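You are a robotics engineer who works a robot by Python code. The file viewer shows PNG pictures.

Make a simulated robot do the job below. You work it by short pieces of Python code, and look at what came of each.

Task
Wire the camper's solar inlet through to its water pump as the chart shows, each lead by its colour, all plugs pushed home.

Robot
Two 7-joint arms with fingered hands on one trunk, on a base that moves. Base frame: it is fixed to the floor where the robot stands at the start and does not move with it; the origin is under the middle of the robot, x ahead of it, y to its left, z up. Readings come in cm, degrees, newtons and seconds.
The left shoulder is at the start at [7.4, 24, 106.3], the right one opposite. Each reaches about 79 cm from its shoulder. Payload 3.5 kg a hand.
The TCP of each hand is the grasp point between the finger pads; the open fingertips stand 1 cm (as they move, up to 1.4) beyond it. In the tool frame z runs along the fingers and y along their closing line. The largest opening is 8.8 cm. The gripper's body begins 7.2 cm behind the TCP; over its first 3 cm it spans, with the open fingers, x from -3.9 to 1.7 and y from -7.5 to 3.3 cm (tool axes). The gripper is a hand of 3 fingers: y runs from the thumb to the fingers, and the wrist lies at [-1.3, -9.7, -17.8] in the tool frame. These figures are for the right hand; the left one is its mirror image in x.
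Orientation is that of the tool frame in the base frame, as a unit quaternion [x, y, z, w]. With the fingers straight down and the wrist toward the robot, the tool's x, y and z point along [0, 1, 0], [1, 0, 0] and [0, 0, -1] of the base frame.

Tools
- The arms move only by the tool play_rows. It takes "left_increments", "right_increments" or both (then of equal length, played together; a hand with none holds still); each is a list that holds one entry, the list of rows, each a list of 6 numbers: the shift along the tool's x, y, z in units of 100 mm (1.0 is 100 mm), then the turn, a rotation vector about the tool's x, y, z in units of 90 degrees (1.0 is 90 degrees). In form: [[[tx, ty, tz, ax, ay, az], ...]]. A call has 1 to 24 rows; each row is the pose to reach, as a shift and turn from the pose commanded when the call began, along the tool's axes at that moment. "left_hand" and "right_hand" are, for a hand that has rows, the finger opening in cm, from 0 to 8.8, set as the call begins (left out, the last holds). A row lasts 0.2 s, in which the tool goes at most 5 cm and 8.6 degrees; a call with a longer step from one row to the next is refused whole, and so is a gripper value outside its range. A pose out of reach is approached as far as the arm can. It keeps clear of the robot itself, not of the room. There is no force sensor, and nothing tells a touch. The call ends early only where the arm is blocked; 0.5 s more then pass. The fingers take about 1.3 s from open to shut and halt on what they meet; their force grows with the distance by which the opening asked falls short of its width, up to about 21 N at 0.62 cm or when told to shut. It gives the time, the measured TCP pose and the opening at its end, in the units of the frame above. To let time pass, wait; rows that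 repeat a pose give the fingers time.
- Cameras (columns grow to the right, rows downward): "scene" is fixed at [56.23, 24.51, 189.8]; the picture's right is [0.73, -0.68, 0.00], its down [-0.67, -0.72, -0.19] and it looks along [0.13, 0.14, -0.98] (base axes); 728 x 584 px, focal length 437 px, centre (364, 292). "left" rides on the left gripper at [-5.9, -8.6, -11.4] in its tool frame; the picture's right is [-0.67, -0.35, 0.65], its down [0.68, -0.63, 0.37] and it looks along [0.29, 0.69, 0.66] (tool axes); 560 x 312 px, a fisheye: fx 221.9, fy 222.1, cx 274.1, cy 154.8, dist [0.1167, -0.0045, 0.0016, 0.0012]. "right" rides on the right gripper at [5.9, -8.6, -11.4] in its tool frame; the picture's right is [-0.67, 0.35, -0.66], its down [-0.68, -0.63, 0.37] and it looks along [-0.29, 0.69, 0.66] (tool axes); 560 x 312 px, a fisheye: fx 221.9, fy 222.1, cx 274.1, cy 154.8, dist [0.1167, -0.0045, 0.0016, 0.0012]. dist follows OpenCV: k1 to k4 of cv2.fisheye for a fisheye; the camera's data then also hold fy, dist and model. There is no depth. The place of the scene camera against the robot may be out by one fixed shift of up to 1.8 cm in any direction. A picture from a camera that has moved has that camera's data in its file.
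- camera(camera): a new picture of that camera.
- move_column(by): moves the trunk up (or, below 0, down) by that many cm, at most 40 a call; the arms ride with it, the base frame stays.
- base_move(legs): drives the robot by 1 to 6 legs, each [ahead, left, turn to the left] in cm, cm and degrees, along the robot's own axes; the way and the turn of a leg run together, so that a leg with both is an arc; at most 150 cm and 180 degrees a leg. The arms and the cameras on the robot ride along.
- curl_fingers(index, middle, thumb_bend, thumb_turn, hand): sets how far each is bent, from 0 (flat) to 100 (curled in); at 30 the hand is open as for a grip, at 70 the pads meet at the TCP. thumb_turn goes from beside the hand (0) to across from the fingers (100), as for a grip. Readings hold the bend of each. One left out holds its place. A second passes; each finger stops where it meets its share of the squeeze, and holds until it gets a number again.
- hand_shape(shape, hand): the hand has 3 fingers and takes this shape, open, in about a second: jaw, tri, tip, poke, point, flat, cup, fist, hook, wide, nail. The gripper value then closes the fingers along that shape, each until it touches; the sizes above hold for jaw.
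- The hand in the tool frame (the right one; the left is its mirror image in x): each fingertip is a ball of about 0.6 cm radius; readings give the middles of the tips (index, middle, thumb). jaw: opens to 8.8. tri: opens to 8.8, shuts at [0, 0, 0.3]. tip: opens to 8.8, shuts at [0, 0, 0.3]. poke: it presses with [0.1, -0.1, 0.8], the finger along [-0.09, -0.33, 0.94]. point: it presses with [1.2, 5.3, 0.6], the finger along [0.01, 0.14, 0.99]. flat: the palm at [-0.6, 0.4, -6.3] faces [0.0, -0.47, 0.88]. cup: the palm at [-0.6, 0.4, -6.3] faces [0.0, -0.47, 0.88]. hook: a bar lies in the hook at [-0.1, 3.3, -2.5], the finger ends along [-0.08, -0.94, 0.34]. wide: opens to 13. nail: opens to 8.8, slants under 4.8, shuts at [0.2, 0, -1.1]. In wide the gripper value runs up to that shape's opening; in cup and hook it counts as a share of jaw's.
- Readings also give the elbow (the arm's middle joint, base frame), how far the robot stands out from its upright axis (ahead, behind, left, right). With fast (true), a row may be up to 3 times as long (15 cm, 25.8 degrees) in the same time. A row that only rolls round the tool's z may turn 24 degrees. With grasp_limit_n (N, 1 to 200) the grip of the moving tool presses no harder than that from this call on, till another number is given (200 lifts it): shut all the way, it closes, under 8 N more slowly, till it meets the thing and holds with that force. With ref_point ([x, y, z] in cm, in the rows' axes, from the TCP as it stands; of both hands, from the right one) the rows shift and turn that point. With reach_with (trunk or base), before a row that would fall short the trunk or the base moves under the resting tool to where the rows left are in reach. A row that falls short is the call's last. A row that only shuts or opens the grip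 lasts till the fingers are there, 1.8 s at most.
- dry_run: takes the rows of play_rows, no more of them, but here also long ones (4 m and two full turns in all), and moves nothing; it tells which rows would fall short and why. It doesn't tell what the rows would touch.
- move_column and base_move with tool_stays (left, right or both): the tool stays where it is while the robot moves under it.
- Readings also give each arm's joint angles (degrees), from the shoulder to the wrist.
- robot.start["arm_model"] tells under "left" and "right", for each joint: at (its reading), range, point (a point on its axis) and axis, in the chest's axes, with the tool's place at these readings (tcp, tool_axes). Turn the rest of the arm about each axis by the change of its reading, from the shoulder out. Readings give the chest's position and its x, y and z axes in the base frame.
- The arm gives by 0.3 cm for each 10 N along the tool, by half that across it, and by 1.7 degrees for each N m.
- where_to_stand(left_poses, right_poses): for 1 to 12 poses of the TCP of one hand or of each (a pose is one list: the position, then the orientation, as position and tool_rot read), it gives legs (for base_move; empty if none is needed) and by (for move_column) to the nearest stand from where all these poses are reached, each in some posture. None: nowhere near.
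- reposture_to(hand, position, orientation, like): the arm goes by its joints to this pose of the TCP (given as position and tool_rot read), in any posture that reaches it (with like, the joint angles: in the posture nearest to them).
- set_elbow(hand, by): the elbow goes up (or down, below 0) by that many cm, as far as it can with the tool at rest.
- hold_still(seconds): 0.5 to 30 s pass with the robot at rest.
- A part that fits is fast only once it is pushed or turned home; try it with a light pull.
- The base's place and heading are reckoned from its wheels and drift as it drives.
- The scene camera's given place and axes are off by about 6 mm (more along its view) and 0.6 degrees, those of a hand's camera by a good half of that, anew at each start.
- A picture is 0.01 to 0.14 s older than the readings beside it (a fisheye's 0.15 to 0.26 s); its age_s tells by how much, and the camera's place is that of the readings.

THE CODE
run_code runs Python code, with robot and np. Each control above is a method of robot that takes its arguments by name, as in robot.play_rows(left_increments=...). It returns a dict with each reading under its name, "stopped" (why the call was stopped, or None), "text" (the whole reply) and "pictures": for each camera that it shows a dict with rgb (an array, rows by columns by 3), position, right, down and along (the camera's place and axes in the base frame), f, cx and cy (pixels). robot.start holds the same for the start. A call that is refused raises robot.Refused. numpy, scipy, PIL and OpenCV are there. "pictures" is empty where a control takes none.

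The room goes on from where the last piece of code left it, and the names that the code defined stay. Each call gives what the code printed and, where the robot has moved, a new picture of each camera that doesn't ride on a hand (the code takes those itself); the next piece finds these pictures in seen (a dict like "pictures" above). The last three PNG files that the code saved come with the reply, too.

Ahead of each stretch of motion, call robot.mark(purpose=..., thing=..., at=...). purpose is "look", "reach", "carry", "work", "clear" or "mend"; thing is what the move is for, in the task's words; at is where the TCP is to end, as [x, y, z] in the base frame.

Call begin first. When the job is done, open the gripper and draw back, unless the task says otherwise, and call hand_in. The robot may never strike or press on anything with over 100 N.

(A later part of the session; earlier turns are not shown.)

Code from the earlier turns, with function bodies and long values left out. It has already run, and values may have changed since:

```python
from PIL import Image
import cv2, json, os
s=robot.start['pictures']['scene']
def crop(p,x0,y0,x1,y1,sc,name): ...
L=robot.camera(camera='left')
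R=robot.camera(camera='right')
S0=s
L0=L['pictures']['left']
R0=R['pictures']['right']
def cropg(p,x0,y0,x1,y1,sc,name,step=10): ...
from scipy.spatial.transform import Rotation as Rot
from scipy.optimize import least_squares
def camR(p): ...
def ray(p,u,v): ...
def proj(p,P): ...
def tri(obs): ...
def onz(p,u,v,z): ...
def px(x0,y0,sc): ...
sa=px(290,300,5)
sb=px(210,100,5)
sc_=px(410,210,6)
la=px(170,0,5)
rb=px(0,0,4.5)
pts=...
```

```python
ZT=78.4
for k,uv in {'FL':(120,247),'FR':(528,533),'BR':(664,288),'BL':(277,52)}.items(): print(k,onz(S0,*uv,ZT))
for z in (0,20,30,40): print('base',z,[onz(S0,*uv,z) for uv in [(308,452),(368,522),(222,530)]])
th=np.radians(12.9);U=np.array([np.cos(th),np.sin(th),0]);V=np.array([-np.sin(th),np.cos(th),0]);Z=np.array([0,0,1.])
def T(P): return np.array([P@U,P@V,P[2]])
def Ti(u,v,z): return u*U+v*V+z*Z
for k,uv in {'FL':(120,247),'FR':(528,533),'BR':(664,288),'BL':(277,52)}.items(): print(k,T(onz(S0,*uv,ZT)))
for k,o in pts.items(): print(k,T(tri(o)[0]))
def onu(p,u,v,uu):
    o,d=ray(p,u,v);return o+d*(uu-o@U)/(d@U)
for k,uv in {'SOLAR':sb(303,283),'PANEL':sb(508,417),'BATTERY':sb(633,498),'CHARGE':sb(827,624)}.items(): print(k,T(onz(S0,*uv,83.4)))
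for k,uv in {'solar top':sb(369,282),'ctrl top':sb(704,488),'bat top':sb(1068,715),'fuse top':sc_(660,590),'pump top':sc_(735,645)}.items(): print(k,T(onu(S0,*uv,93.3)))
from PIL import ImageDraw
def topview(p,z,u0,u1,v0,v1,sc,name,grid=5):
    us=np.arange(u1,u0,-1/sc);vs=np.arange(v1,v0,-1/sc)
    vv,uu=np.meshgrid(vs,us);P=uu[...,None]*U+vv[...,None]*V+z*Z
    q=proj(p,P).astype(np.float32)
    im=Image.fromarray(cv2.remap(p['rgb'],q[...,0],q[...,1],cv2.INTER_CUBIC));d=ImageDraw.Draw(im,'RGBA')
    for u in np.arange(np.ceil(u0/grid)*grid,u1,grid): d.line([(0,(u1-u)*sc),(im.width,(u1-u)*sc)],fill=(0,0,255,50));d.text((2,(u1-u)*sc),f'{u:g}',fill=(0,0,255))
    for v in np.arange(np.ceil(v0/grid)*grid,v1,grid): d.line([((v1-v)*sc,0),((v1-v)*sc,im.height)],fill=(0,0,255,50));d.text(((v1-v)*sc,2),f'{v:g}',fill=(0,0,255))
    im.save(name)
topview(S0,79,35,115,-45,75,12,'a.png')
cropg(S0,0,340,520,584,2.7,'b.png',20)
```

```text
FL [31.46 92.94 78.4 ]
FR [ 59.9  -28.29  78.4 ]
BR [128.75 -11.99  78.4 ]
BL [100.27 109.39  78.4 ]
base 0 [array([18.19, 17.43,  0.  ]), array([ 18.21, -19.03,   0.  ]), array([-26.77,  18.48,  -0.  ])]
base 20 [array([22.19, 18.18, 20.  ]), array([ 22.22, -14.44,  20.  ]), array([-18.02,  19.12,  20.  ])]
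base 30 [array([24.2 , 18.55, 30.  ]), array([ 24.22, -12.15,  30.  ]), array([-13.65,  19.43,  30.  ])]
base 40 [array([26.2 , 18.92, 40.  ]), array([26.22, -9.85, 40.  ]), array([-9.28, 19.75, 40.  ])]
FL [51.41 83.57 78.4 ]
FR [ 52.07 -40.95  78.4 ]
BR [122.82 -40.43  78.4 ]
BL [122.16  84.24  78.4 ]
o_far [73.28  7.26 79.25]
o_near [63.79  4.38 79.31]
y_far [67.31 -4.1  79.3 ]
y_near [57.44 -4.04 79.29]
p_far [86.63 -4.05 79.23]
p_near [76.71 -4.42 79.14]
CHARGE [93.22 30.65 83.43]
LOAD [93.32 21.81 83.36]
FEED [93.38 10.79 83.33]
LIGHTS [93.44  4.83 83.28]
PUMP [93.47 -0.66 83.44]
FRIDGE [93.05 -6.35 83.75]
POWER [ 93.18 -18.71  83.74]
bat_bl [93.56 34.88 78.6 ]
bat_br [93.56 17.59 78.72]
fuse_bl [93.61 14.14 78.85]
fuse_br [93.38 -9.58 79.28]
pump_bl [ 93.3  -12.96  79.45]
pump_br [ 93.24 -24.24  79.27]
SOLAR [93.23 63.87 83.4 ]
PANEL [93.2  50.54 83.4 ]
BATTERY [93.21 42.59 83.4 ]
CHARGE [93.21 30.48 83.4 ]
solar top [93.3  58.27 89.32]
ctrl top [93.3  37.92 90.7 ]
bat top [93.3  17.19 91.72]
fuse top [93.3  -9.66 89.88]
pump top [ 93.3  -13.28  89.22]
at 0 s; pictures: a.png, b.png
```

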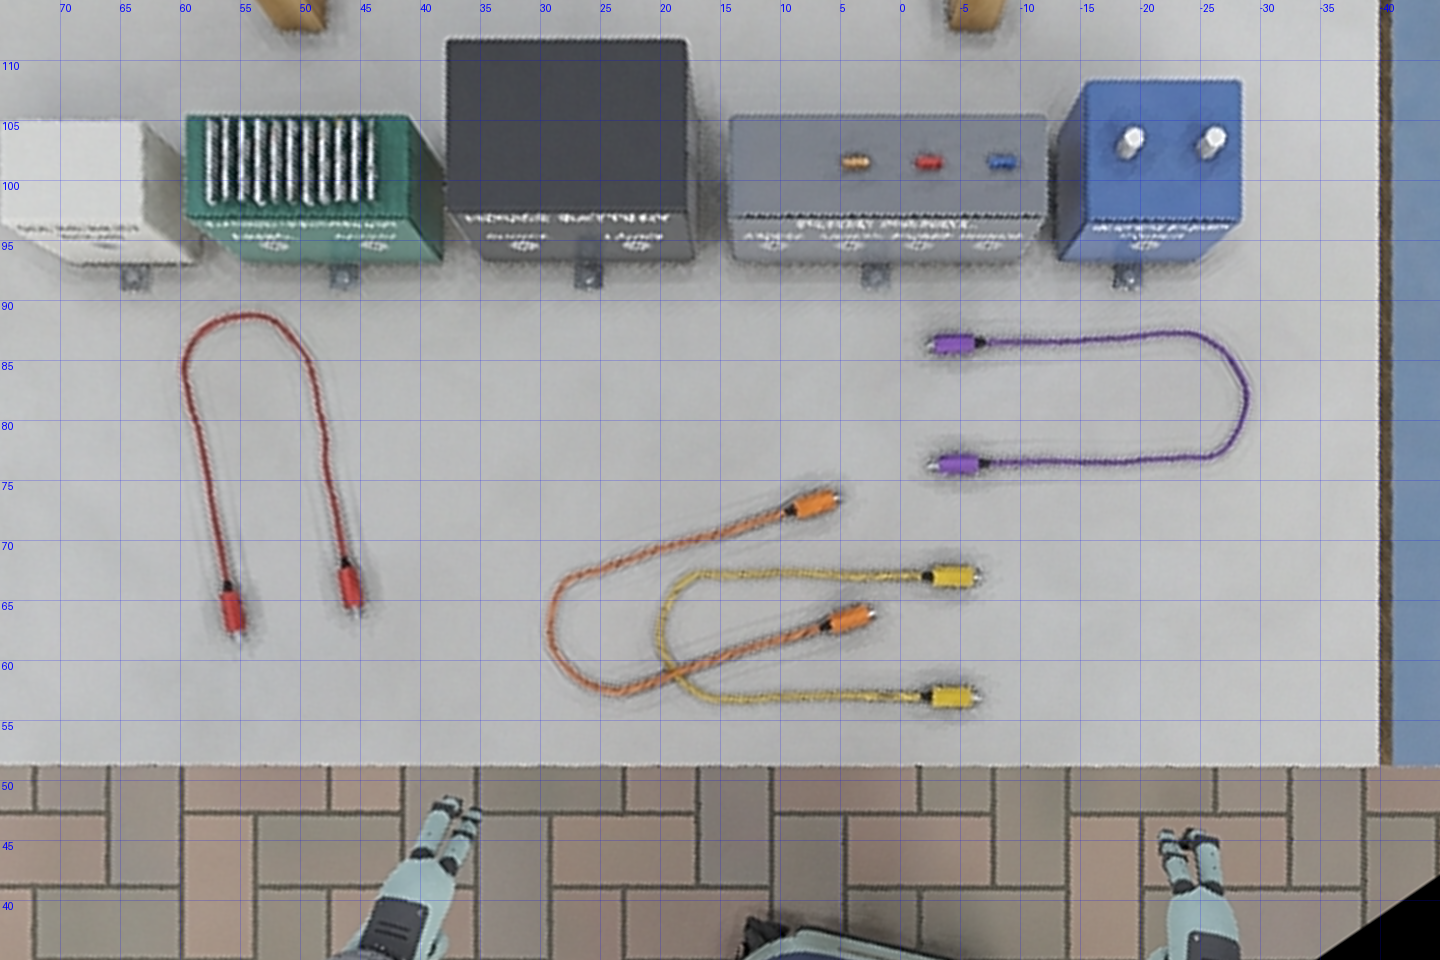

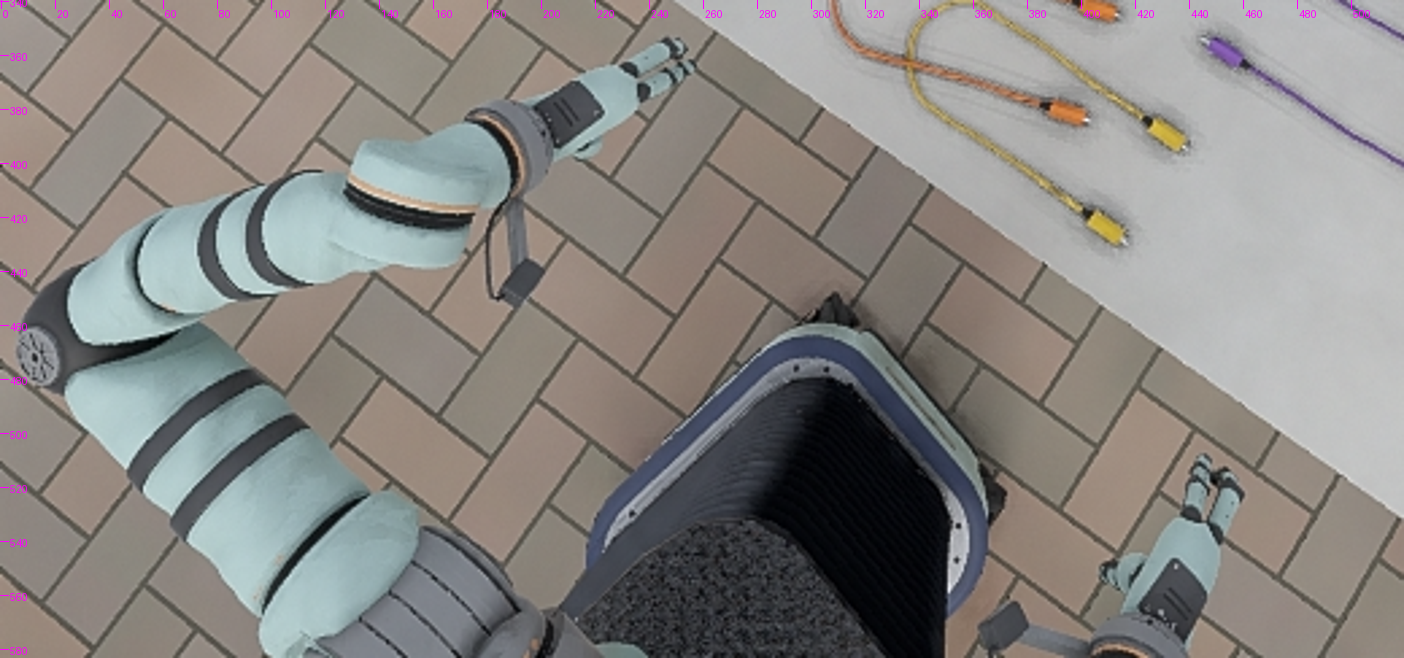

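```python
th=np.radians(13.2);U=np.array([np.cos(th),np.sin(th),0]);V=np.array([-np.sin(th),np.cos(th),0])
RT=np.array([U,V,Z]).T
AM=robot.start['arm_model']
def fk(h,q,full=False):
    m=AM[h];R=np.eye(3);t=np.zeros(3);ps=[];ax=[]
    for i in range(7):
        a=np.array(m['axis'][i]);a/=np.linalg.norm(a);p=np.array(m['point'][i])
        ps.append(R@p+t);ax.append(R@a)
        Ri=Rot.from_rotvec(a*np.radians(q[i]-m['at'][i])).as_matrix()
        t=t+R@(p-Ri@p);R=R@Ri
    P=R@np.array(m['tcp'])+t;Rt=R@np.array(m['tool_axes']).T
    return (P,Rt,np.array(ps),np.array(ax)) if full else (P,Rt)
def chest(ub,vb,dz=0,hd=0):
    Rz=Rot.from_euler('z',th+np.radians(hd)).as_matrix()
    return Ti(ub,vb,0)+Rz@np.array([5.0,0.1,106.7+dz]),Rz@Rot.from_euler('y',14.16,degrees=True).as_matrix()
def ikstep(h,q,P,R,ch,n=30,center=0.0):
    cp,cR=ch;Pc=cR.T@(P-cp);Rc=cR.T@R;q=np.array(q,float);rg=np.array(AM[h]['range'])
    for _ in range(n):
        p,r,ps,ax=fk(h,q,True)
        e=np.r_[Pc-p,20*Rot.from_matrix(Rc@r.T).as_rotvec()]
        J=np.vstack([np.cross(ax,p-ps).T,20*ax.T])
        Jp=J.T@np.linalg.inv(J@J.T+0.5*np.eye(6));dq=Jp@e
        if center:
            x=(q-rg.mean(1))/(np.diff(rg)[:,0]/2);dq+=(np.eye(7)-Jp@J)@(-center*x**3)
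        dq*=min(1,0.3/max(abs(dq).max(),1e-9))
        q=np.clip(q+np.degrees(dq),rg[:,0],rg[:,1])
        if np.linalg.norm(e)<0.02 and not center:break
    p,r,ps,ax=fk(h,q,True);e=np.r_[Pc-p,20*Rot.from_matrix(Rc@r.T).as_rotvec()]
    return q,np.linalg.norm(e),cR@ps[3]+cp
R_DOWN=np.array([[0,1,0],[1,0,0],[0,0,-1.]]).T
def grip(h,head,tilt=20):
    # head: heading of the plug's pin in the table frame (deg)
    sg=1 if h=='left' else -1
    d=Ti(np.cos(np.radians(head)),np.sin(np.radians(head)),0);t=np.radians(tilt)
    z=-Z*np.cos(t)+d*np.sin(t);x=sg*(d*np.cos(t)+Z*np.sin(t));y=np.cross(z,x)
    return np.array([x,y,z]).T
def sim(h,q,way,ch,center=0.1):
    out=[]
    for (P0,R0_),(P1,R1) in zip(way[:-1],way[1:]):
        rv=Rot.from_matrix(R1@R0_.T).as_rotvec();n=int(max(np.linalg.norm(P1-P0)/3,np.degrees(np.linalg.norm(rv))/6))+1;em=0
        for k in range(1,n+1):
            q,e,el=ikstep(h,q,P0+(P1-P0)*k/n,Rot.from_rotvec(rv*k/n).as_matrix()@R0_,ch,6,center);em=max(em,e)
        print('  ',T(P1),q.round(0),'err %.1f'%em,'elbow',T(el))
    return q
def startpose(h,q,ch):
    p,r=fk(h,q);return ch[1]@p+ch[0],ch[1]@r
qL=np.array(AM['left']['at']);qR=np.array(AM['right']['at'])
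for dz in (0,12):
  print('dz',dz)
  ch=chest(27,-12,dz);print('purple L')
  q=sim('left',qL,[startpose('left',qL,ch),(Ti(87,-4,79.5),grip('left',90)),(Ti(92,-18.7,83.4),grip('left',0)),(Ti(77,-4,79.5),grip('left',90)),(Ti(92,-0.7,83.4),grip('left',0))],ch)
  ch=chest(27,22,dz);print('orange R')
  q=sim('right',qR,[startpose('right',qR,ch),(Ti(73,7,79.5),grip('right',-73)),(Ti(92,22,83.4),grip('right',0)),(Ti(64,4,79.5),grip('right',-73)),(Ti(92,11,83.4),grip('right',0)),(Ti(57,-4,79.5),grip('right',-90))],ch)
  print('red L')
  q=sim('left',qL,[startpose('left',qL,ch),(Ti(64,55.5,79.5),grip('left',186)),(Ti(70,45,88),grip('left',90)),(Ti(92,30.6,83.4),grip('left',0)),(Ti(70,45,88),grip('left',90)),(Ti(66,46,79.5),grip('left',186)),(Ti(70,45,88),grip('left',90)),(Ti(92,42.6,83.4),grip('left',0))],ch)
```

```text
dz 0
purple L
   [87.  -4.  79.5] [-66. 147.  69.  99.  82. -86. 119.] err 28.6 elbow [ 56.74  29.82 115.92]
   [ 92.  -18.7  83.4] [-66. 147.  77.  80. 121. -27. -34.] err 34.1 elbow [ 56.76  29.63 116.28]
   [77.  -4.  79.5] [-66. 147.  70. 117.  85. -99. 137.] err 32.5 elbow [ 56.74  29.79 115.96]
   [92.  -0.7 83.4] [-66. 147.  73.  73. 158. -37. -76.] err 22.2 elbow [ 56.75  29.72 116.1 ]
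orange R
   [73.   7.  79.5] [ 119.   50. -124.  133. -164.   84. -100.] err 1.7 elbow [ 65.08 -11.38 116.87]
   [92.  22.  83.4] [ 127.   23. -147.   69. -131.  -31. -114.] err 1.3 elbow [ 66.37   2.49 117.84]
   [64.   4.  79.5] [ 132.   35. -144.  144. -164.   89.  -69.] err 6.9 elbow [ 65.08  -2.96 121.46]
   [92.  11.  83.4] [ 126.   38. -147.   76. -137.  -35. -120.] err 7.6 elbow [ 65.95  -5.7  118.68]
   [57.  -4.  79.5] [ 134.   28. -147.  144. -164.   96.  -42.] err 14.3 elbow [ 64.98   0.32 121.72]
red L
   [64.  55.5 79.5] [-52. 147.  37. 114. 132. -91. 172.] err 3.6 elbow [ 55.44  63.56 119.21]
   [70. 45. 88.] [-41. 147.  52. 138.  83. -84. 121.] err 4.0 elbow [ 54.13  62.24 122.74]
   [92.  30.6 83.4] [-66. 147.  73.  74. 154. -35. -72.] err 21.1 elbow [ 56.75  63.7  116.14]
   [70. 45. 88.] [ -1. 147.   9. 144. 164.  53. -56.] err 21.1 elbow [ 44.92  62.01 129.8 ]
   [66.  46.  79.5] [ -66.  147.   88.  114.  164.  164. -105.] err 42.9 elbow [ 56.71  63.42 116.81]
   [70. 45. 88.] [ -66.  137.   94.  144.  164.  119. -132.] err 28.9 elbow [ 53.01  67.03 117.45]
   [92.  42.6 83.4] [-66. 147.  73.  67. 164. -47. -87.] err 23.1 elbow [ 56.75  63.72 116.11]
dz 12
purple L
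   [87.  -4.  79.5] [-66. 147.  58.  98.  67. -79. 136.] err 37.3 elbow [ 56.66  30.11 127.49]
   [ 92.  -18.7  83.4] [-66. 147.  57.  83.  15.  -1.  63.] err 41.4 elbow [ 56.65  30.14 127.46]
   [77.  -4.  79.5] [-66. 147.  58. 115.  69. -94. 153.] err 39.9 elbow [ 56.66  30.11 127.49]
   [92.  -0.7 83.4] [-66. 147.  57.  73.   3.  24.  50.] err 32.2 elbow [ 56.65  30.14 127.45]
orange R
   [73.   7.  79.5] [ 115.   24. -145.  119. -164.   74.  -68.] err 5.1 elbow [ 68.01   0.08 123.45]
   [92.  22.  83.4] [ 109.   18. -142.   56. -132.  -27. -123.] err 7.0 elbow [ 68.03   2.52 119.66]
   [64.   4.  79.5] [ 120.    3. -147.  134. -164.   85.  -41.] err 12.6 elbow [ 65.58  10.86 122.63]
   [92.  11.  83.4] [ 107.   34. -139.   64. -139.  -30. -129.] err 14.8 elbow [ 67.91  -5.9  120.67]
   [57.  -4.  79.5] [ 113.   -4. -147.  143. -164.   94.  -19.] err 18.0 elbow [ 64.57  13.08 118.07]
red L
   [64.  55.5 79.5] [-66. 147.  39. 103. 119. -77. 172.] err 10.8 elbow [ 56.34  64.75 126.86]
   [70. 45. 88.] [-66. 147.  53. 130.  61. -88. 136.] err 11.3 elbow [ 56.59  64.28 127.3 ]
   [92.  30.6 83.4] [-66. 147.  56.  74.   6.  20.  51.] err 30.0 elbow [ 56.64  64.16 127.43]
   [70. 45. 88.] [-66. 147.  53. 130.  61. -88. 136.] err 27.1 elbow [ 56.59  64.28 127.3 ]
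   [66.  46.  79.5] [-66. 147.  45. 102. 126. -79. 172.] err 15.9 elbow [ 56.46  64.56 127.02]
   [70. 45. 88.] [-66. 147.  53. 130.  61. -88. 136.] err 15.9 elbow [ 56.59  64.28 127.3 ]
   [92.  42.6 83.4] [-66. 147.  46.  65.  16.  38.  30.] err 24.6 elbow [ 56.48  64.52 127.05]
at 0 s; pictures: none, as the robot has not moved
```

```python
def rotm(a,t):
    K=np.array([[0,-a[2],a[1]],[a[2],0,-a[0]],[-a[1],a[0],0]]);return np.eye(3)+np.sin(t)*K+(1-np.cos(t))*K@K
AX={h:np.array(AM[h]['axis'])/np.linalg.norm(AM[h]['axis'],axis=1)[:,None] for h in AM};PT={h:np.array(AM[h]['point']) for h in AM}
def fk(h,q,full=False):
    m=AM[h];R=np.eye(3);t=np.zeros(3);ps=[];ax=[]
    for i in range(7):
        a=AX[h][i];p=PT[h][i];ps.append(R@p+t);ax.append(R@a)
        Ri=rotm(a,np.radians(q[i]-m['at'][i]));t=t+R@(p-Ri@p);R=R@Ri
    P=R@np.array(m['tcp'])+t;Rt=R@np.array(m['tool_axes']).T
    return (P,Rt,np.array(ps),np.array(ax)) if full else (P,Rt)
def ikstep(h,q,P,R,ch,n=30,center=0.0,w=0.3):
    cp,cR=ch;Pc=cR.T@(P-cp);Rc=cR.T@R;rg=np.radians(AM[h]['range']);q0=np.clip(np.radians(q),rg[:,0]+1e-3,rg[:,1]-1e-3)
    mid=rg.mean(1);hw=np.diff(rg)[:,0]/2
    def f(x):
        p,r=fk(h,np.degrees(x));return np.r_[p-Pc,20*Rot.from_matrix(r@Rc.T).as_rotvec(),w*(x-q0),center*((x-mid)/hw)**5]
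    def jac(x):
        p,r,ps,ax=fk(h,np.degrees(x),True)
        return np.vstack([np.cross(ax,p-ps).T,20*ax.T,w*np.eye(7),np.diag(center*5*((x-mid)/hw)**4/hw)])
    so=least_squares(f,q0,jac,bounds=(rg[:,0],rg[:,1]),max_nfev=n*2)
    q=np.degrees(so.x);ps=fk(h,q,True)[2]
    return q,np.linalg.norm(so.fun[:6]),cR@ps[3]+cp
for dz,ub in ((0,27),(0,20),(10,24)):
  print('dz',dz,ub)
  ch=chest(ub,-12,dz);print('purple L')
  q=sim('left',qL,[startpose('left',qL,ch),(Ti(87,-4,79.5),grip('left',90)),(Ti(92,-18.7,83.4),grip('left',0)),(Ti(77,-4,79.5),grip('left',90)),(Ti(92,-0.7,83.4),grip('left',0))],ch)
  ch=chest(ub,22,dz);print('orange R')
  q=sim('right',qR,[startpose('right',qR,ch),(Ti(73,7,79.5),grip('right',-73)),(Ti(92,22,83.4),grip('right',0)),(Ti(64,4,79.5),grip('right',-73)),(Ti(92,11,83.4),grip('right',0)),(Ti(57,-4,79.5),grip('right',-90))],ch)
  print('red L')
  q=sim('left',qL,[startpose('left',qL,ch),(Ti(64,55.5,79.5),grip('left',186)),(Ti(70,45,88),grip('left',90)),(Ti(92,30.6,83.4),grip('left',0)),(Ti(70,45,88),grip('left',90)),(Ti(66,46,79.5),grip('left',186)),(Ti(70,45,88),grip('left',90)),(Ti(92,42.6,83.4),grip('left',0))],ch)
```

```text
dz 0 27
purple L
   [87.  -4.  79.5] [-66. 147.  69. 115.  60. -53. 100.] err 14.9 elbow [ 56.74  29.8  115.94]
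   [ 92.  -18.7  83.4] [-66. 147.  73. 110.  99.  -8. -29.] err 20.8 elbow [ 56.75  29.71 116.12]
   [77.  -4.  79.5] [-66. 147.  70. 127.  64. -65. 111.] err 19.6 elbow [ 56.75  29.78 115.98]
   [92.  -0.7 83.4] [-66. 147.  66.  96. 152. -18. -82.] err 11.2 elbow [ 56.72  29.9  115.79]
orange R
   [73.   7.  79.5] [ 128.   42. -135.  132. -164.   74.  -86.] err 0.0 elbow [ 64.95  -6.75 120.64]
   [92.  22.  83.4] [ 126.   25. -142.   69. -140.  -29. -109.] err 0.1 elbow [ 66.62   1.36 117.46]
   [64.   4.  79.5] [ 139.   22. -147.  144. -164.   73.  -58.] err 2.5 elbow [ 63.44   4.2  123.67]
   [92.  11.  83.4] [ 126.   38. -147.   76. -136.  -35. -121.] err 2.5 elbow [ 65.95  -5.57 118.73]
   [57.  -4.  79.5] [ 129.   21. -147.  144. -152.   84.  -55.] err 7.3 elbow [ 65.99   3.32 118.6 ]
red L
   [64.  55.5 79.5] [-57. 147.  45. 113. 130. -98. 172.] err 2.1 elbow [ 56.03  63.73 117.78]
   [70. 45. 88.] [-56. 143.  67. 137.  84. -94. 120.] err 1.9 elbow [ 54.61  64.66 118.93]
   [92.  30.6 83.4] [-66. 147.  67.  99. 146. -16. -76.] err 11.2 elbow [ 56.73  63.86 115.85]
   [70. 45. 88.] [-50. 144.  61. 137.  84. -90. 120.] err 9.4 elbow [ 54.53  63.74 120.43]
   [66.  46.  79.5] [-66. 147.  62. 112. 133. -99. 172.] err 6.7 elbow [ 56.68  63.96 115.77]
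   [70. 45. 88.] [-59. 142.  70. 137.  84. -96. 119.] err 6.3 elbow [ 54.64  65.04 118.23]
   [92.  42.6 83.4] [-66. 147.  61.  87. 164. -28. -91.] err 6.1 elbow [ 56.69  64.03 115.6 ]
dz 0 20
purple L
   [87.  -4.  79.5] [-66. 147.  69. 108.  58. -45.  94.] err 18.0 elbow [ 49.74  29.82 115.92]
   [ 92.  -18.7  83.4] [-66. 147.  73. 105. 111.  -7. -44.] err 24.7 elbow [ 49.75  29.71 116.12]
   [77.  -4.  79.5] [-66. 147.  69. 118.  61. -56. 103.] err 23.5 elbow [ 49.74  29.8  115.96]
   [92.  -0.7 83.4] [-66. 147.  66.  92. 159. -17. -90.] err 14.6 elbow [ 49.73  29.89 115.8 ]
orange R
   [73.   7.  79.5] [ 115.   51. -119.  119. -160.   74. -110.] err 0.0 elbow [ 58.08 -12.49 115.42]
   [92.  22.  83.4] [ 112.   15. -144.   30. -144.  -53.  -88.] err 2.3 elbow [ 60.73   4.3  108.7 ]
   [64.   4.  79.5] [ 136.   37. -146.  136. -164.   67.  -74.] err 1.0 elbow [ 56.79  -3.8  123.77]
   [92.  11.  83.4] [ 114.   30. -143.   44. -142.  -53. -101.] err 1.1 elbow [ 60.97  -2.91 111.72]
   [57.  -4.  79.5] [ 130.   49. -147.  144. -164.   82.  -76.] err 2.9 elbow [ 56.57 -10.42 121.35]
red L
   [64.  55.5 79.5] [ -66.  147.   58.  102.  130. -106.  172.] err 2.9 elbow [ 49.66  64.1  115.5 ]
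   [70. 45. 88.] [-62. 146.  72. 122.  83. -88. 107.] err 2.9 elbow [ 49.28  63.64 117.4 ]
   [92.  30.6 83.4] [-66. 147.  67.  94. 154. -15. -85.] err 15.9 elbow [ 49.73  63.86 115.86]
   [70. 45. 88.] [-60. 147.  70. 122.  83. -87. 107.] err 14.0 elbow [ 49.27  63.34 117.95]
   [66.  46.  79.5] [ -66.  147.   66.  106.  130. -100.  172.] err 8.0 elbow [ 49.72  63.9  115.79]
   [70. 45. 88.] [-63. 146.  73. 122.  83. -89. 106.] err 7.7 elbow [ 49.29  63.79 117.1 ]
   [92.  42.6 83.4] [-66. 147.  62.  83. 164. -25. -94.] err 11.3 elbow [ 49.7   64.   115.64]
dz 10 24
purple L
   [87.  -4.  79.5] [-66. 147.  59. 113.  46. -40. 106.] err 20.9 elbow [ 53.67  30.09 125.52]
   [ 92.  -18.7  83.4] [-66. 147.  64. 109.  20.   0.  42.] err 26.9 elbow [ 53.72  29.93 125.75]
   [77.  -4.  79.5] [-66. 147.  57. 122.  47. -48. 113.] err 25.8 elbow [ 53.65  30.13 125.47]
   [92.  -0.7 83.4] [-66. 147.  56.  99.  -3.   9.  57.] err 16.9 elbow [ 53.64  30.17 125.42]
orange R
   [73.   7.  79.5] [ 121.   22. -147.  114. -164.   62.  -67.] err 0.9 elbow [ 64.36   1.84 124.56]
   [92.  22.  83.4] [ 108.   15. -145.   44. -137.  -36. -110.] err 1.5 elbow [ 64.84   3.59 116.49]
   [64.   4.  79.5] [ 122.   17. -147.  128. -164.   75.  -63.] err 3.5 elbow [ 63.98   4.59 124.36]
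   [92.  11.  83.4] [ 108.   29. -144.   54. -135.  -39. -121.] err 4.0 elbow [ 65.17  -3.71 118.41]
   [57.  -4.  79.5] [ 115.   23. -147.  137. -164.   92.  -57.] err 5.7 elbow [ 65.04   0.29 121.13]
red L
   [64.  55.5 79.5] [-66. 147.  44. 111. 112. -79. 171.] err 6.4 elbow [ 53.44  64.59 124.99]
   [70. 45. 88.] [-66. 147.  57. 128.  61. -77. 119.] err 6.4 elbow [ 53.65  64.14 125.46]
   [92.  30.6 83.4] [-66. 147.  57. 101.   1.   8.  54.] err 18.1 elbow [ 53.65  64.13 125.46]
   [70. 45. 88.] [-66. 147.  57. 128.  61. -77. 119.] err 16.3 elbow [ 53.65  64.14 125.46]
   [66.  46.  79.5] [-66. 147.  52. 115. 115. -77. 172.] err 10.9 elbow [ 53.58  64.31 125.26]
   [70. 45. 88.] [-66. 147.  57. 128.  61. -77. 119.] err 10.7 elbow [ 53.65  64.14 125.46]
   [92.  42.6 83.4] [-66. 147.  50.  91.   4.  16.  44.] err 13.3 elbow [ 53.56  64.36 125.21]
at 0 s; pictures: none, as the robot has not moved
```

```python
rng=np.random.default_rng(0)
def margin(h,q):
    rg=np.array(AM[h]['range']);return min((q-rg[:,0]).min(),(rg[:,1]-q).min())
def fam(h,P,R,ch,N=40,show=True):
    rg=np.array(AM[h]['range']);out=[]
    for _ in range(N):
        q=rng.uniform(rg[:,0],rg[:,1])
        q,e,el=ikstep(h,q,P,R,ch,30,0.5,0.01)
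        if e<0.3 and all(abs(q-o[0]).max()>15 for o in out): out.append((q,el))
    out.sort(key=lambda o:-margin(h,o[0]))
    if show:
        for q,el in out: print('    ',q.round(0),'m %.0f'%margin(h,q),T(el))
    return out
ch=chest(25,-12,0)
for P,hd in [(Ti(87,-4,79.5),90),(Ti(92,-18.7,83.4),0),(Ti(77,-4,79.5),90),(Ti(92,-.7,83.4),0)]:
    print('L',T(P),hd);fam('left',P,grip('left',hd),ch)
ch=chest(25,22,0)
for P,hd in [(Ti(73,7,79.5),-73),(Ti(92,22,83.4),0),(Ti(64,4,79.5),-73),(Ti(57,-4,79.5),-90)]:
    print('R',T(P),hd);fam('right',P,grip('right',hd),ch)
for P,hd in [(Ti(64,55.5,79.5),186),(Ti(66,46,79.5),186),(Ti(92,30.6,83.4),0)]:
    print('L',T(P),hd);fam('left',P,grip('left',hd),ch)
```

```text
L [87.  -4.  79.5] 90
     [  92.   34.  -82.   85.   74. -101.  103.] m 57 [ 65.51  16.48 103.15]
     [  78.   29.  -61.   84.   64. -115.   95.] m 49 [63.62 16.36 95.96]
     [  67.   20.  -43.   84.   51. -121.   85.] m 43 [61.06 13.94 90.34]
     [ 117.   29. -119.   84. -134.   73. -112.] m 28 [ 65.66  10.88 113.92]
     [ 55.  -7. -10.  83. 115. 114. 155.] m 16 [54.63  3.77 84.38]
     [  72.   25.  -52.   84.  158.  118. -169.] m 3 [62.5  15.48 93.17]
L [ 92.  -18.7  83.4] 0
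     [ 96.  22. -74.  51. -92.  53. 110.] m 45 [ 65.99  10.22 103.65]
     [ 86.  16. -47.  51.  95. -68. -38.] m 39 [64.9   9.13 98.74]
     [ 121.   14. -140.   51. -148.  -35.  -92.] m 7 [ 64.74   3.55 113.51]
     [ 83. -19.  39.  50. 151.  98.  63.] m 4 [59.38 -3.65 95.44]
     [118. -21. 131.  50.  98.  77.  42.] m 2 [ 59.25  -8.14 107.24]
L [77.  -4.  79.5] 90
     [  99.   38.  -94.  109.   83. -111.  128.] m 35 [ 65.55  17.85 107.  ]
     [ 124.   30. -123.  108. -140.   80.  -94.] m 24 [ 64.65  10.45 117.72]
     [  41.   -4.  -23.  107.   23. -136.   66.] m 19 [49.43  6.29 80.05]
     [ 41.  -5. -22. 107. 100. 134. 143.] m 18 [48.97  5.6  79.96]
     [  74.   34.  -66.  109.  156.  137. -161.] m 8 [62.58 19.4  95.15]
L [92.  -0.7 83.4] 0
     [ 88.  49. -73.  69. -82.  55.  96.] m 67 [ 63.15  24.37 104.39]
     [ 73.  40. -41.  68. 107. -76. -45.] m 57 [62.13 22.76 97.03]
     [ 67.  30. -21.  68.  96. -91. -42.] m 53 [61.48 19.53 92.96]
     [  65.   20.   -5.   68.   87. -104.  -41.] m 43 [61.   15.71 90.6 ]
     [ 77. -10.  50.  69. 135. 128.  30.] m 13 [60.55  1.43 92.68]
     [112. -13. 120.  69.  95. 105.  11.] m 10 [ 62.12  -3.96 106.23]
     [ 121.   39. -140.   68. -149.  -37. -110.] m 7 [ 64.5   16.54 116.59]
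R [73.   7.  79.5] -73
     [ 27.  -0. -15. 127. 118. 127. 125.] m 17 [43.32  0.08 76.95]
     [  28.    4.  -17.  127.   32. -129.   41.] m 17 [44.23 -2.06 77.16]
     [  80.   57.  -80.  130.   66. -107.  105.] m 14 [ 59.97 -19.25 102.15]
     [ 122.   48. -127.  129. -164.   77.  -98.] m 0 [ 63.05 -10.35 118.01]
     [  61.   51.  -59.  129.  164.  119. -165.] m 0 [ 57.02 -19.28  94.27]
R [92.  22.  83.4] 0
     [ 97.  35. -82.  62. -81.  48. 108.] m 58 [ 65.82  -6.3  105.62]
     [ 76.  21. -32.  61.  90. -81. -37.] m 44 [63.63 -3.3  95.02]
     [ 78. -16.  38.  61. 148. 111.  52.] m 7 [59.37 11.61 93.17]
     [ 122.   24. -140.   61. -147.  -33. -101.] m 7 [ 65.16   1.41 115.55]
     [119. -19. 130.  61.  98.  87.  29.] m 4 [ 59.82  17.38 107.81]
R [64.   4.  79.5] -73
R [57.  -4.  79.5] -90
L [64.  55.5 79.5] 186
     [ 106.   72. -114.  117. -128.  117.  -66.] m 27 [ 57.33  65.93 113.55]
     [  88.   74.  -92.  117.  137. -136. -156.] m 16 [ 55.72  68.29 108.68]
     [ 44. -20.  31. 116.  32. 154. 146.] m 3 [48.54 34.62 81.44]
     [  44.  -21.   33.  116.  -21. -151.   94.] m 2 [48.62 34.13 81.71]
     [ 128.  -21.  147.  116. -119.  -52.   66.] m 0 [ 57.92  24.51 110.84]
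     [ 128.  -21.  147.  116.   34.   51. -141.] m 0 [ 57.95  24.55 110.92]
L [66.  46.  79.5] 186
     [ 109.   54. -112.  110. -117.  117.  -58.] m 34 [ 62.67  58.52 113.14]
     [  99.   57.  -99.  110.  144. -131. -150.] m 20 [ 62.04  60.63 109.48]
     [ 132.   37. -146.  109.  145.  -80.  172.] m 0 [ 62.93  47.88 121.64]
L [92.  30.6 83.4] 0
     [ 90.  46. -76.  68. -82.  53. 100.] m 66 [ 63.91  56.71 104.72]
     [ 75.  37. -43.  68. 105. -74. -43.] m 59 [62.82 55.3  97.35]
     [ 69.  27. -23.  67.  94. -90. -40.] m 50 [61.96 52.03 93.1 ]
     [ 76. -12.  47.  68. 139. 124.  36.] m 11 [60.12 34.7  92.48]
     [114. -15. 123.  68.  96. 101.  15.] m 8 [ 61.5   28.96 106.85]
     [ 121.   36. -140.   68. -148.  -36. -109.] m 7 [ 64.79  48.73 116.55]
at 0 s; pictures: none, as the robot has not moved
```

```python
def grip(h,head,tilt=25):
    # pin on the camera's side; head: heading of the pin in the table frame
    sg=-1 if h=='left' else 1
    d=Ti(np.cos(np.radians(head)),np.sin(np.radians(head)),0);t=np.radians(tilt)
    z=-Z*np.cos(t)+d*np.sin(t);x=sg*(d*np.cos(t)+Z*np.sin(t));y=np.cross(z,x)
    return np.array([x,y,z]).T
def sim2(h,q,way,ch,center=0.6):
    u,v,z,hd=way[0];q,e,el=ikstep(h,q,Ti(u,v,z),grip(h,hd),ch,40,center,0.05);print('  ',way[0],q.round(0),'err %.1f'%e,T(el))
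    for a,b in zip(way[:-1],way[1:]):
        a_=np.array(a,float);b_=np.array(b,float);n=int(max(np.linalg.norm((b_-a_)[:3])/4,abs(b_[3]-a_[3])/8))+1;em=0;mm=999
        for k in range(1,n+1):
            u,v,z,hd=a_+(b_-a_)*k/n
            q,e,el=ikstep(h,q,Ti(u,v,z),grip(h,hd),ch,6,center);em=max(em,e);mm=min(mm,margin(h,q))
        print('  ',b,q.round(0),'err %.1f marg %.0f'%(em,mm),'elbow',T(el))
    return q
qA=np.array([110,45,-110,110,-130,90,-100.])
for ub,vb,dz in ((25,5,0),(25,5,10),(27,8,12)):
    ch=chest(ub,vb,dz);print(ub,vb,dz)
    sim2('left',qA,[(73,7,79.7,-73),(92,22,83.6,0),(64,4,79.7,-73),(92,11,83.6,0),(64,55.5,79.7,186),(92,30.6,83.6,0),(66,46,79.7,186),(92,42.6,83.6,0),(67,-4,79.7,-90),(92,64,83.6,0),(57,-4,79.7,-90),(92,50.5,83.6,0)],ch)
    sim2('right',qA,[(87,-4,79.7,90),(92,-18.7,83.6,0),(77,-4,79.7,90),(92,-0.7,83.6,0)],ch)
```

```text
25 5 0
   (73, 7, 79.7, -73) [ 131.   28. -133.  123. -164.   63.  -17.] err 0.6 [ 63.47  26.1  120.63]
   (92, 22, 83.6, 0) [ 115.   32. -118.   73. -129.   95.  -44.] err 0.1 marg 1 elbow [ 65.7   29.93 113.46]
   (64, 4, 79.7, -73) [ 141.    9. -132.  134. -164.   73.    3.] err 0.2 marg 0 elbow [ 59.62  15.51 122.41]
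   (92, 11, 83.6, 0) [ 115.   13. -116.   53. -125.  102.  -50.] err 0.1 marg 6 elbow [ 65.1   20.36 110.6 ]
   (64, 55.5, 79.7, 186) [ 70.  89. -90.  63. -70. 112.  43.] err 0.0 marg 30 elbow [ 47.81  56.3  108.11]
   (92, 30.6, 83.6, 0) [ 113.   45. -118.   80. -134.   91.  -44.] err 0.0 marg 29 elbow [ 64.41  36.62 114.03]
   (66, 46, 79.7, 186) [ 72.  89. -85.  81. -65.  96.  66.] err 0.0 marg 29 elbow [ 48.16  56.11 108.61]
   (92, 42.6, 83.6, 0) [ 109.   60. -117.   81. -138.   82.  -50.] err 0.0 marg 26 elbow [ 61.14  44.07 113.6 ]
   (67, -4, 79.7, -90) [ 132.   16. -124.  120. -164.   62.  -22.] err 0.2 marg 0 elbow [ 62.67  19.37 119.43]
   (92, 64, 83.6, 0) [  93.   72. -106.   56. -127.   59.  -74.] err 1.2 marg 0 elbow [ 56.83  50.21 109.46]
   (57, -4, 79.7, -90) [ 146.   -1. -122.  131. -164.   71.   -0.] err 2.3 marg 0 elbow [ 55.96   9.99 122.2 ]
   (92, 50.5, 83.6, 0) [ 104.   67. -115.   76. -137.   75.  -56.] err 0.9 marg 0 elbow [ 58.86  47.49 112.65]
   (87, -4, 79.7, 90) [  91.   56.  -92.   96. -141.   40.  -95.] err 0.0 [ 61.83 -34.18 106.37]
   (92, -18.7, 83.6, 0) [ 114.   42. -118.   79. -133.   92.  -44.] err 0.0 marg 10 elbow [ 64.81 -25.2  114.03]
   (77, -4, 79.7, 90) [  81.   64.  -83.  121. -162.   57.  -89.] err 0.4 marg 0 elbow [ 58.47 -38.51 104.21]
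   (92, -0.7, 83.6, 0) [ 115.   13. -116.   52. -125.  102.  -50.] err 0.3 marg 0 elbow [ 65.03 -10.12 110.4 ]
25 5 10
   (73, 7, 79.7, -73) [ 127.    4. -147.  110. -164.   56.    6.] err 2.0 [ 62.57  15.2  124.44]
   (92, 22, 83.6, 0) [ 103.   25. -119.   62. -132.   88.  -38.] err 1.0 marg 0 elbow [ 66.23  28.   116.11]
   (64, 4, 79.7, -73) [ 139.  -20. -146.  120. -164.   64.   31.] err 0.8 marg 0 elbow [ 54.45   4.81 123.85]
   (92, 11, 83.6, 0) [ 101.    4. -117.   37. -128.   95.  -48.] err 0.1 marg 0 elbow [ 63.99  18.19 112.12]
   (64, 55.5, 79.7, 186) [ 58.  75. -84.  47. -70. 108.  38.] err 0.0 marg 28 elbow [ 50.32  54.45 110.72]
   (92, 30.6, 83.6, 0) [ 102.   37. -120.   70. -136.   83.  -37.] err 0.0 marg 27 elbow [ 65.61  34.55 117.22]
   (66, 46, 79.7, 186) [ 59.  77. -79.  69. -67.  92.  62.] err 0.0 marg 28 elbow [ 50.15  54.76 111.77]
   (92, 42.6, 83.6, 0) [  98.   52. -119.   72. -139.   73.  -40.] err 0.0 marg 25 elbow [ 63.03  41.93 117.39]
   (67, -4, 79.7, -90) [ 131.   -8. -139.  106. -164.   53.    2.] err 1.7 marg 0 elbow [ 59.07   9.48 123.98]
   (92, 64, 83.6, 0) [  81.   61. -106.   42. -124.   49.  -67.] err 3.0 marg 0 elbow [ 58.86  47.7  112.69]
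   (57, -4, 79.7, -90) [ 142.  -23. -133.  117. -164.   66.   16.] err 4.2 marg 0 elbow [ 52.06   3.11 124.07]
   (92, 50.5, 83.6, 0) [  93.   58. -116.   67. -137.   65.  -46.] err 2.3 marg 0 elbow [ 61.01  45.37 116.68]
   (87, -4, 79.7, 90) [  72.   47.  -79.   85. -151.   38. -102.] err 0.0 [ 60.4  -32.97 106.53]
   (92, -18.7, 83.6, 0) [ 103.   35. -120.   69. -135.   84.  -36.] err 0.3 marg 0 elbow [ 65.89 -23.16 117.1 ]
   (77, -4, 79.7, 90) [  54.   52.  -63.  107. -164.   54. -109.] err 2.5 marg 0 elbow [ 54.4  -37.57 102.04]
   (92, -0.7, 83.6, 0) [ 101.    3. -117.   36. -128.   95.  -49.] err 2.5 marg 0 elbow [ 63.83  -7.89 111.87]
27 8 12
   (73, 7, 79.7, -73) [ 126.   -4. -147.  107. -164.   59.   11.] err 1.3 [ 63.2   14.96 124.19]
   (92, 22, 83.6, 0) [ 102.   20. -120.   62. -132.   90.  -34.] err 0.3 marg 0 elbow [ 68.06  28.93 116.95]
   (64, 4, 79.7, -73) [ 130.  -16. -141.  115. -164.   72.   17.] err 0.2 marg 0 elbow [ 59.03   9.65 123.27]
   (92, 11, 83.6, 0) [  99.   -2. -117.   32. -129.   96.  -48.] err 0.1 marg 2 elbow [ 64.54  18.8  112.15]
   (64, 55.5, 79.7, 186) [ 53.  78. -80.  60. -66.  97.  47.] err 0.0 marg 23 elbow [ 50.24  58.61 112.99]
   (92, 30.6, 83.6, 0) [ 101.   33. -121.   72. -136.   85.  -31.] err 0.0 marg 26 elbow [ 67.92  35.72 118.37]
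   (66, 46, 79.7, 186) [ 54.  77. -76.  77. -66.  83.  69.] err 0.0 marg 27 elbow [ 51.02  58.21 112.95]
   (92, 42.6, 83.6, 0) [  98.   49. -121.   76. -141.   75.  -33.] err 0.0 marg 23 elbow [ 65.59  43.75 119.  ]
   (67, -4, 79.7, -90) [ 132.  -17. -141.  101. -164.   54.    9.] err 0.8 marg 0 elbow [ 58.4    9.12 123.83]
   (92, 64, 83.6, 0) [  83.   64. -111.   56. -133.   51.  -53.] err 2.7 marg 0 elbow [ 60.23  51.67 116.04]
   (57, -4, 79.7, -90) [ 133.  -23. -131.  111. -164.   72.    5.] err 3.8 marg 0 elbow [ 55.82   6.86 122.96]
   (92, 50.5, 83.6, 0) [  94.   57. -119.   73. -141.   68.  -37.] err 1.6 marg 0 elbow [ 63.41  47.77 118.66]
   (87, -4, 79.7, 90) [  61.   49.  -68.   88. -154.   40. -111.] err 0.1 [ 59.06 -32.48 105.25]
   (92, -18.7, 83.6, 0) [ 101.   39. -122.   75. -138.   82.  -31.] err 1.2 marg 0 elbow [ 67.38 -22.64 118.81]
   (77, -4, 79.7, 90) [  38.   50.  -48.  109. -164.   54. -124.] err 3.4 marg 0 elbow [ 50.45 -35.71  99.48]
   (92, -0.7, 83.6, 0) [ 102.   11. -119.   52. -130.   93.  -38.] err 3.4 marg 0 elbow [ 67.17  -8.49 115.27]
at 0 s; pictures: none, as the robot has not moved
```

```python
def best(h,P,R,ch,q0=qA):
    q,e,el=ikstep(h,q0,P,R,ch,25,1.0,0.05);q,e,el=ikstep(h,q,P,R,ch,10,0.3,0.3)
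    return (margin(h,q) if e<0.15 else -e),q,el
keys=[('left',73,7,79.7,-73),('left',64,4,79.7,-73),('left',67,-4,79.7,-90),('left',57,-4,79.7,-90),('left',92,11,83.6,0),('left',92,22,83.6,0),('left',92,64,83.6,0),('right',87,-4,79.7,90),('right',77,-4,79.7,90),('right',92,-18.7,83.6,0),('right',92,-.7,83.6,0)]
for tilt in (20,):
 for dz in (-10,0):
  for ub in (18,24):
   for vb in (-25,-10,5):
    ch=chest(ub,vb,dz);print(tilt,dz,ub,vb,[round(best(h,Ti(u,v,z),grip(h,hd,tilt),ch)[0]) for h,u,v,z,hd in keys])
```

```text
20 -10 18 -25 [26, 7, 11, -3, 35, 35, -17, -1, 31, -6, -15]
20 -10 18 -10 [19, 1, 14, -2, 34, 35, -8, 48, 35, -1, -8]
20 -10 18 5 [24, 17, 26, 16, -2, 30, -2, 49, 33, 34, -2]
20 -10 24 -25 [15, -2, 0, -7, 33, 33, -13, 27, 34, -3, -12]
20 -10 24 -10 [7, -4, 2, -5, 33, 32, -4, 42, 27, 33, -4]
20 -10 24 5 [18, 7, 22, 9, 33, 33, 41, 40, 21, 32, 33]
20 0 18 -25 [19, 4, 12, 0, 36, 31, -18, -3, 24, -7, -15]
20 0 18 -10 [1, -2, -1, -3, 34, 35, -9, 44, 22, -2, -8]
20 0 18 5 [10, 7, 11, 5, -2, 24, -2, 45, 15, 34, -3]
20 0 24 -25 [13, 0, 5, -4, 31, 32, -14, 20, 26, -3, -12]
20 0 24 -10 [-1, -4, -2, -4, 31, 31, -5, 30, 12, 33, -5]
20 0 24 5 [4, 6, 7, 6, 33, 32, 42, 25, 4, 31, 32]
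at 0 s; pictures: none, as the robot has not moved
```

```python
def pose(P,R): return [*map(float,P),*map(float,Rot.from_matrix(R).as_quat())]
lp=[pose(Ti(u,v,z),grip(h,hd,22)) for h,u,v,z,hd in keys if h=='left']+[pose(Ti(64,55.5,79.7),grip('left',186,22))]
rp=[pose(Ti(u,v,z),grip(h,hd,22)) for h,u,v,z,hd in keys if h=='right']
r=robot.where_to_stand(left_poses=lp,right_poses=rp);print(r['text'])
print('trestle feet',T(onz(R0,168,231,0)),T(onz(R0,195,244,0)),T(onz(L0,481,112,0)),T(onz(L0,494,87,0)),T(onz(L0,344,297,0)))
```

```text
legs: None
by: None
trestle feet [ 58.84 -32.72   0.  ] [ 58.37 -47.63   0.  ] [ 58.01 -31.77   0.  ] [ 57.93 -47.02   0.  ] [57.98 75.91  0.  ]
at 0 s; pictures: scene
```

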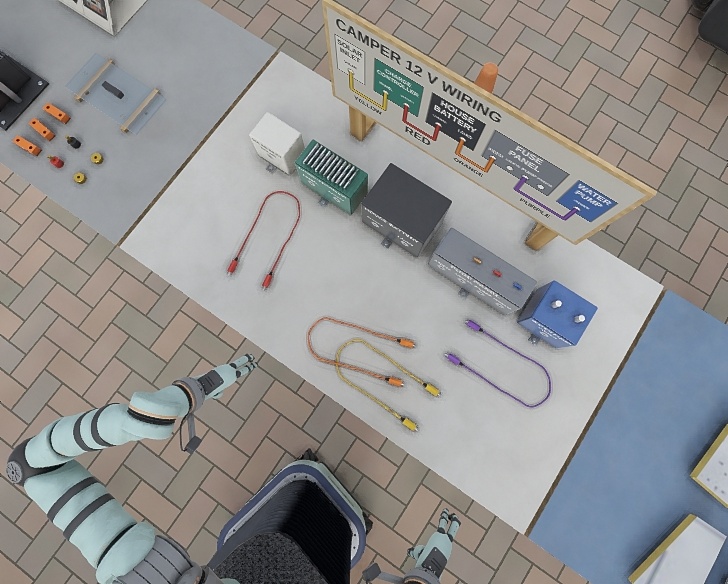

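```python
def wts(l=None,r=None):
    kw={}
    if l: kw['left_poses']=[pose(Ti(u,v,z),grip('left',hd,22)) for u,v,z,hd in l]
    if r: kw['right_poses']=[pose(Ti(u,v,z),grip('right',hd,22)) for u,v,z,hd in r]
    o=robot.where_to_stand(**kw);print(o['text'].replace('\n','; '))
pu=[(87,-4,79.7,90),(77,-4,79.7,90),(92,-18.7,83.6,0),(92,-.7,83.6,0)]
orng=[(73,7,79.7,-73),(64,4,79.7,-73),(92,11,83.6,0),(92,22,83.6,0)]
red=[(64,55.5,79.7,186),(66,46,79.7,186),(92,30.6,83.6,0),(92,42.6,83.6,0)]
yel=[(67,-4,79.7,-90),(57,-4,79.7,-90),(92,50.5,83.6,0),(92,64,83.6,0)]
wts(r=pu);wts(l=orng);wts(l=red);wts(l=yel);wts(l=orng,r=pu);wts(l=orng+red);wts(l=orng+yel[:2])
```

```text
legs: [[30.0, 30.0, 0.0]]; by: 0.0
legs: [[30.0, 15.0, 0.0]]; by: 0.0
legs: [[22.5, 15.0, 0.0]]; by: -10.0
legs: [[22.5, 22.5, 0.0]]; by: 0.0
legs: [[30.0, 15.0, 0.0]]; by: 0.0
legs: [[30.0, 15.0, 0.0]]; by: 0.0
legs: [[30.0, 0.0, 0.0], [0.0, 0.0, -15.0]]; by: 10.0
at 0 s; pictures: scene
```

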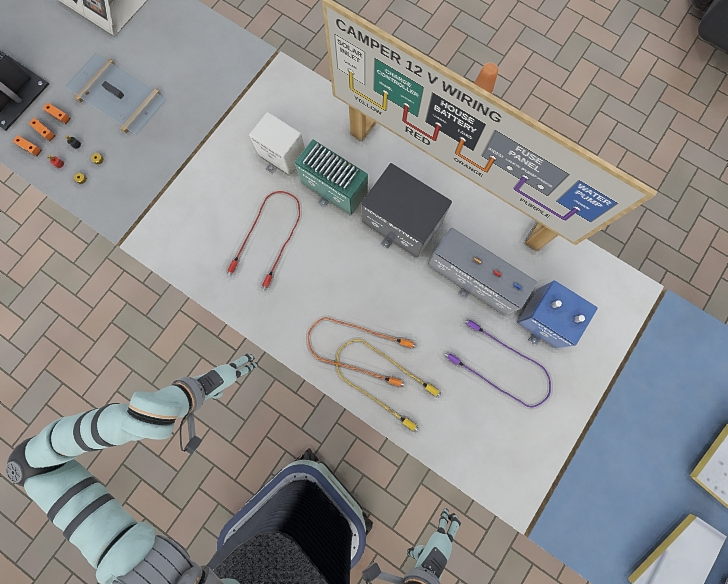

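```python
robot.mark(purpose='reach',thing='purple lead, far plug',at=[85.5,15.5,79.7])
st=robot.move_column(by=-9,tool_stays='both');print(st['text'])
```

```text
time: 2.1
left_position: [36.86, 42.35, 97.21]
left_tool_rot: [0.707, 0.707, 0.0, 0.0]
left_opening: 8.77
left_shape: jaw
left_bend: [30.0, 30.0, 30.0, 97.0]
left_fingertips: [[-0.49, 4.97, 0.14], [0.88, 4.98, 0.3], [0.02, -4.97, 0.15]]
left_joint angles: [-30.6, 81.6, 97.1, 126.6, 139.0, -112.5, 63.5]
left_elbow: [6.55, 53.87, 97.54]
right_position: [46.37, -5.57, 98.05]
right_tool_rot: [0.707, 0.707, 0.0, -0.001]
right_opening: 8.74
right_shape: jaw
right_bend: [30.0, 30.0, 30.0, 97.0]
right_fingertips: [[0.46, 4.87, 0.21], [-0.9, 5.06, 0.31], [-0.06, -5.02, 0.06]]
right_joint angles: [153.1, 63.2, -86.6, 124.8, -116.5, 102.4, -118.0]
right_elbow: [34.22, -35.76, 117.36]
trunk travel left (down, up): [-6.0, 39.5]
robot x, y, heading: [-0.42, -0.07, -0.2]
stands out: [52.7, 24.6, 60.7, 41.5]
chest position: [9.09, 0.17, 96.43]
chest axes: [[0.9192, -0.0005, -0.3938], [0.0, 1.0, -0.0012], [0.3938, 0.0011, 0.9192]]
at 2 s; pictures: scene
```

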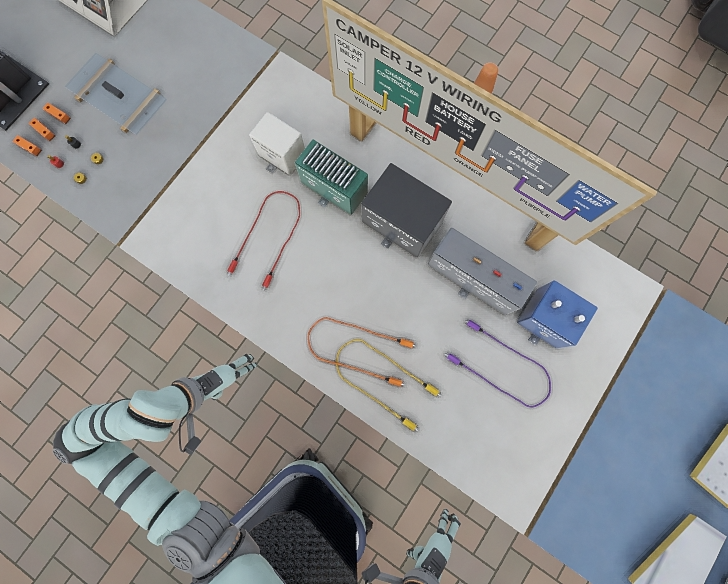

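```python
def chest(ub,vb,dz=0,hd=0):
    Rz=Rot.from_euler('z',th+np.radians(hd)).as_matrix()
    return Ti(ub,vb,0)+Rz@np.array([9.5,0.2,96.43+dz]),Rz@Rot.from_euler('y',23.2,degrees=True).as_matrix()
qA=np.array([125,50,-110,110,-130,90,-100.])
for ub in (17,20,23):
   for vb in (3,7,11):
    ch=chest(ub,vb);print(ub,vb,[round(best(h,Ti(u,v,z),grip(h,hd,22),ch,qA)[0]) for h,u,v,z,hd in keys])
ch=chest(20,7)
sim2('left',qA,[(73,7,79.7,-73),(92,22,83.6,0),(64,4,79.7,-73),(92,11,83.6,0),(64,55.5,79.7,186),(92,30.6,83.6,0),(66,46,79.7,186),(92,42.6,83.6,0),(67,-4,79.7,-90),(92,64,83.6,0),(57,-4,79.7,-90),(92,50.5,83.6,0)],ch)
sim2('right',qA,[(87,-4,79.7,90),(92,-18.7,83.6,0),(77,-4,79.7,90),(92,-0.7,83.6,0)],ch)
```

```text
17 3 [17, 6, 19, 7, 33, 33, 20, 45, 27, 33, 0]
17 7 [20, 13, 23, 14, 12, 33, 39, 48, 25, 32, 33]
17 11 [23, 19, 26, 22, -2, 33, 37, 49, 25, 33, 33]
20 3 [13, 2, 17, 4, 33, 32, 41, 39, 20, 32, 33]
20 7 [18, 8, 21, 11, 33, 33, 36, 42, 18, 32, 33]
20 11 [22, 15, 25, 20, 20, 33, 33, 43, 18, 31, 33]
23 3 [8, -1, 12, 1, 33, 32, 36, 33, 14, 32, 33]
23 7 [13, 4, 19, 9, 33, 33, 31, 35, 12, 31, 33]
23 11 [19, 12, 23, 17, 33, 33, 29, 35, 11, 29, 33]
   (73, 7, 79.7, -73) [ 138.   47. -111.  127. -149.   74.  -50.] err 0.0 [ 61.79  36.52 110.96]
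   (92, 22, 83.6, 0) [ 134.   36. -115.   71. -128.  106.  -57.] err 0.0 marg 17 elbow [ 63.81  31.46 108.  ]
   (64, 4, 79.7, -73) [ 146.   36. -109.  137. -149.   85.  -36.] err 0.0 marg 7 elbow [ 60.95  29.56 113.84]
   (92, 11, 83.6, 0) [ 133.   16. -115.   49. -124.  112.  -64.] err 0.0 marg 11 elbow [ 63.38  21.15 105.01]
   (64, 55.5, 79.7, 186) [ 98. 101. -95.  73. -76. 123.  49.] err 0.0 marg 20 elbow [ 44.83  58.55 102.52]
   (92, 30.6, 83.6, 0) [ 133.   50. -116.   80. -132.  102.  -58.] err 0.0 marg 18 elbow [ 62.46  38.36 108.39]
   (66, 46, 79.7, 186) [ 99.  99. -90.  88. -67. 106.  73.] err 0.0 marg 18 elbow [ 45.87  58.18 102.57]
   (92, 42.6, 83.6, 0) [ 130.   65. -115.   83. -136.   95.  -64.] err 0.0 marg 17 elbow [ 59.18  46.01 107.54]
   (67, -4, 79.7, -90) [ 141.   32. -105.  122. -146.   69.  -51.] err 0.0 marg 17 elbow [ 62.38  28.05 111.18]
   (92, 64, 83.6, 0) [ 116.   79. -107.   61. -130.   74.  -85.] err 0.0 marg 11 elbow [ 55.02  52.47 103.64]
   (57, -4, 79.7, -90) [ 147.   23. -101.  134. -149.   82.  -38.] err 0.9 marg 0 elbow [ 60.18  22.83 113.43]
   (92, 50.5, 83.6, 0) [ 126.   73. -113.   79. -137.   88.  -70.] err 0.1 marg 2 elbow [ 56.92  49.56 106.33]
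   (87, -4, 79.7, 90) [ 115.   67.  -95.  101. -121.   43. -109.] err 0.0 [ 59.41 -33.84 102.81]
   (92, -18.7, 83.6, 0) [ 133.   53. -116.   81. -133.  101.  -59.] err 0.0 marg 24 elbow [ 61.92 -25.82 108.36]
   (77, -4, 79.7, 90) [ 115.   77.  -95.  126. -139.   52.  -92.] err 0.0 marg 18 elbow [ 55.79 -37.63 103.62]
   (92, -0.7, 83.6, 0) [ 134.   24. -115.   59. -125.  110.  -60.] err 0.0 marg 17 elbow [ 63.89 -10.87 106.48]
at 2 s; pictures: none, as the robot has not moved
```

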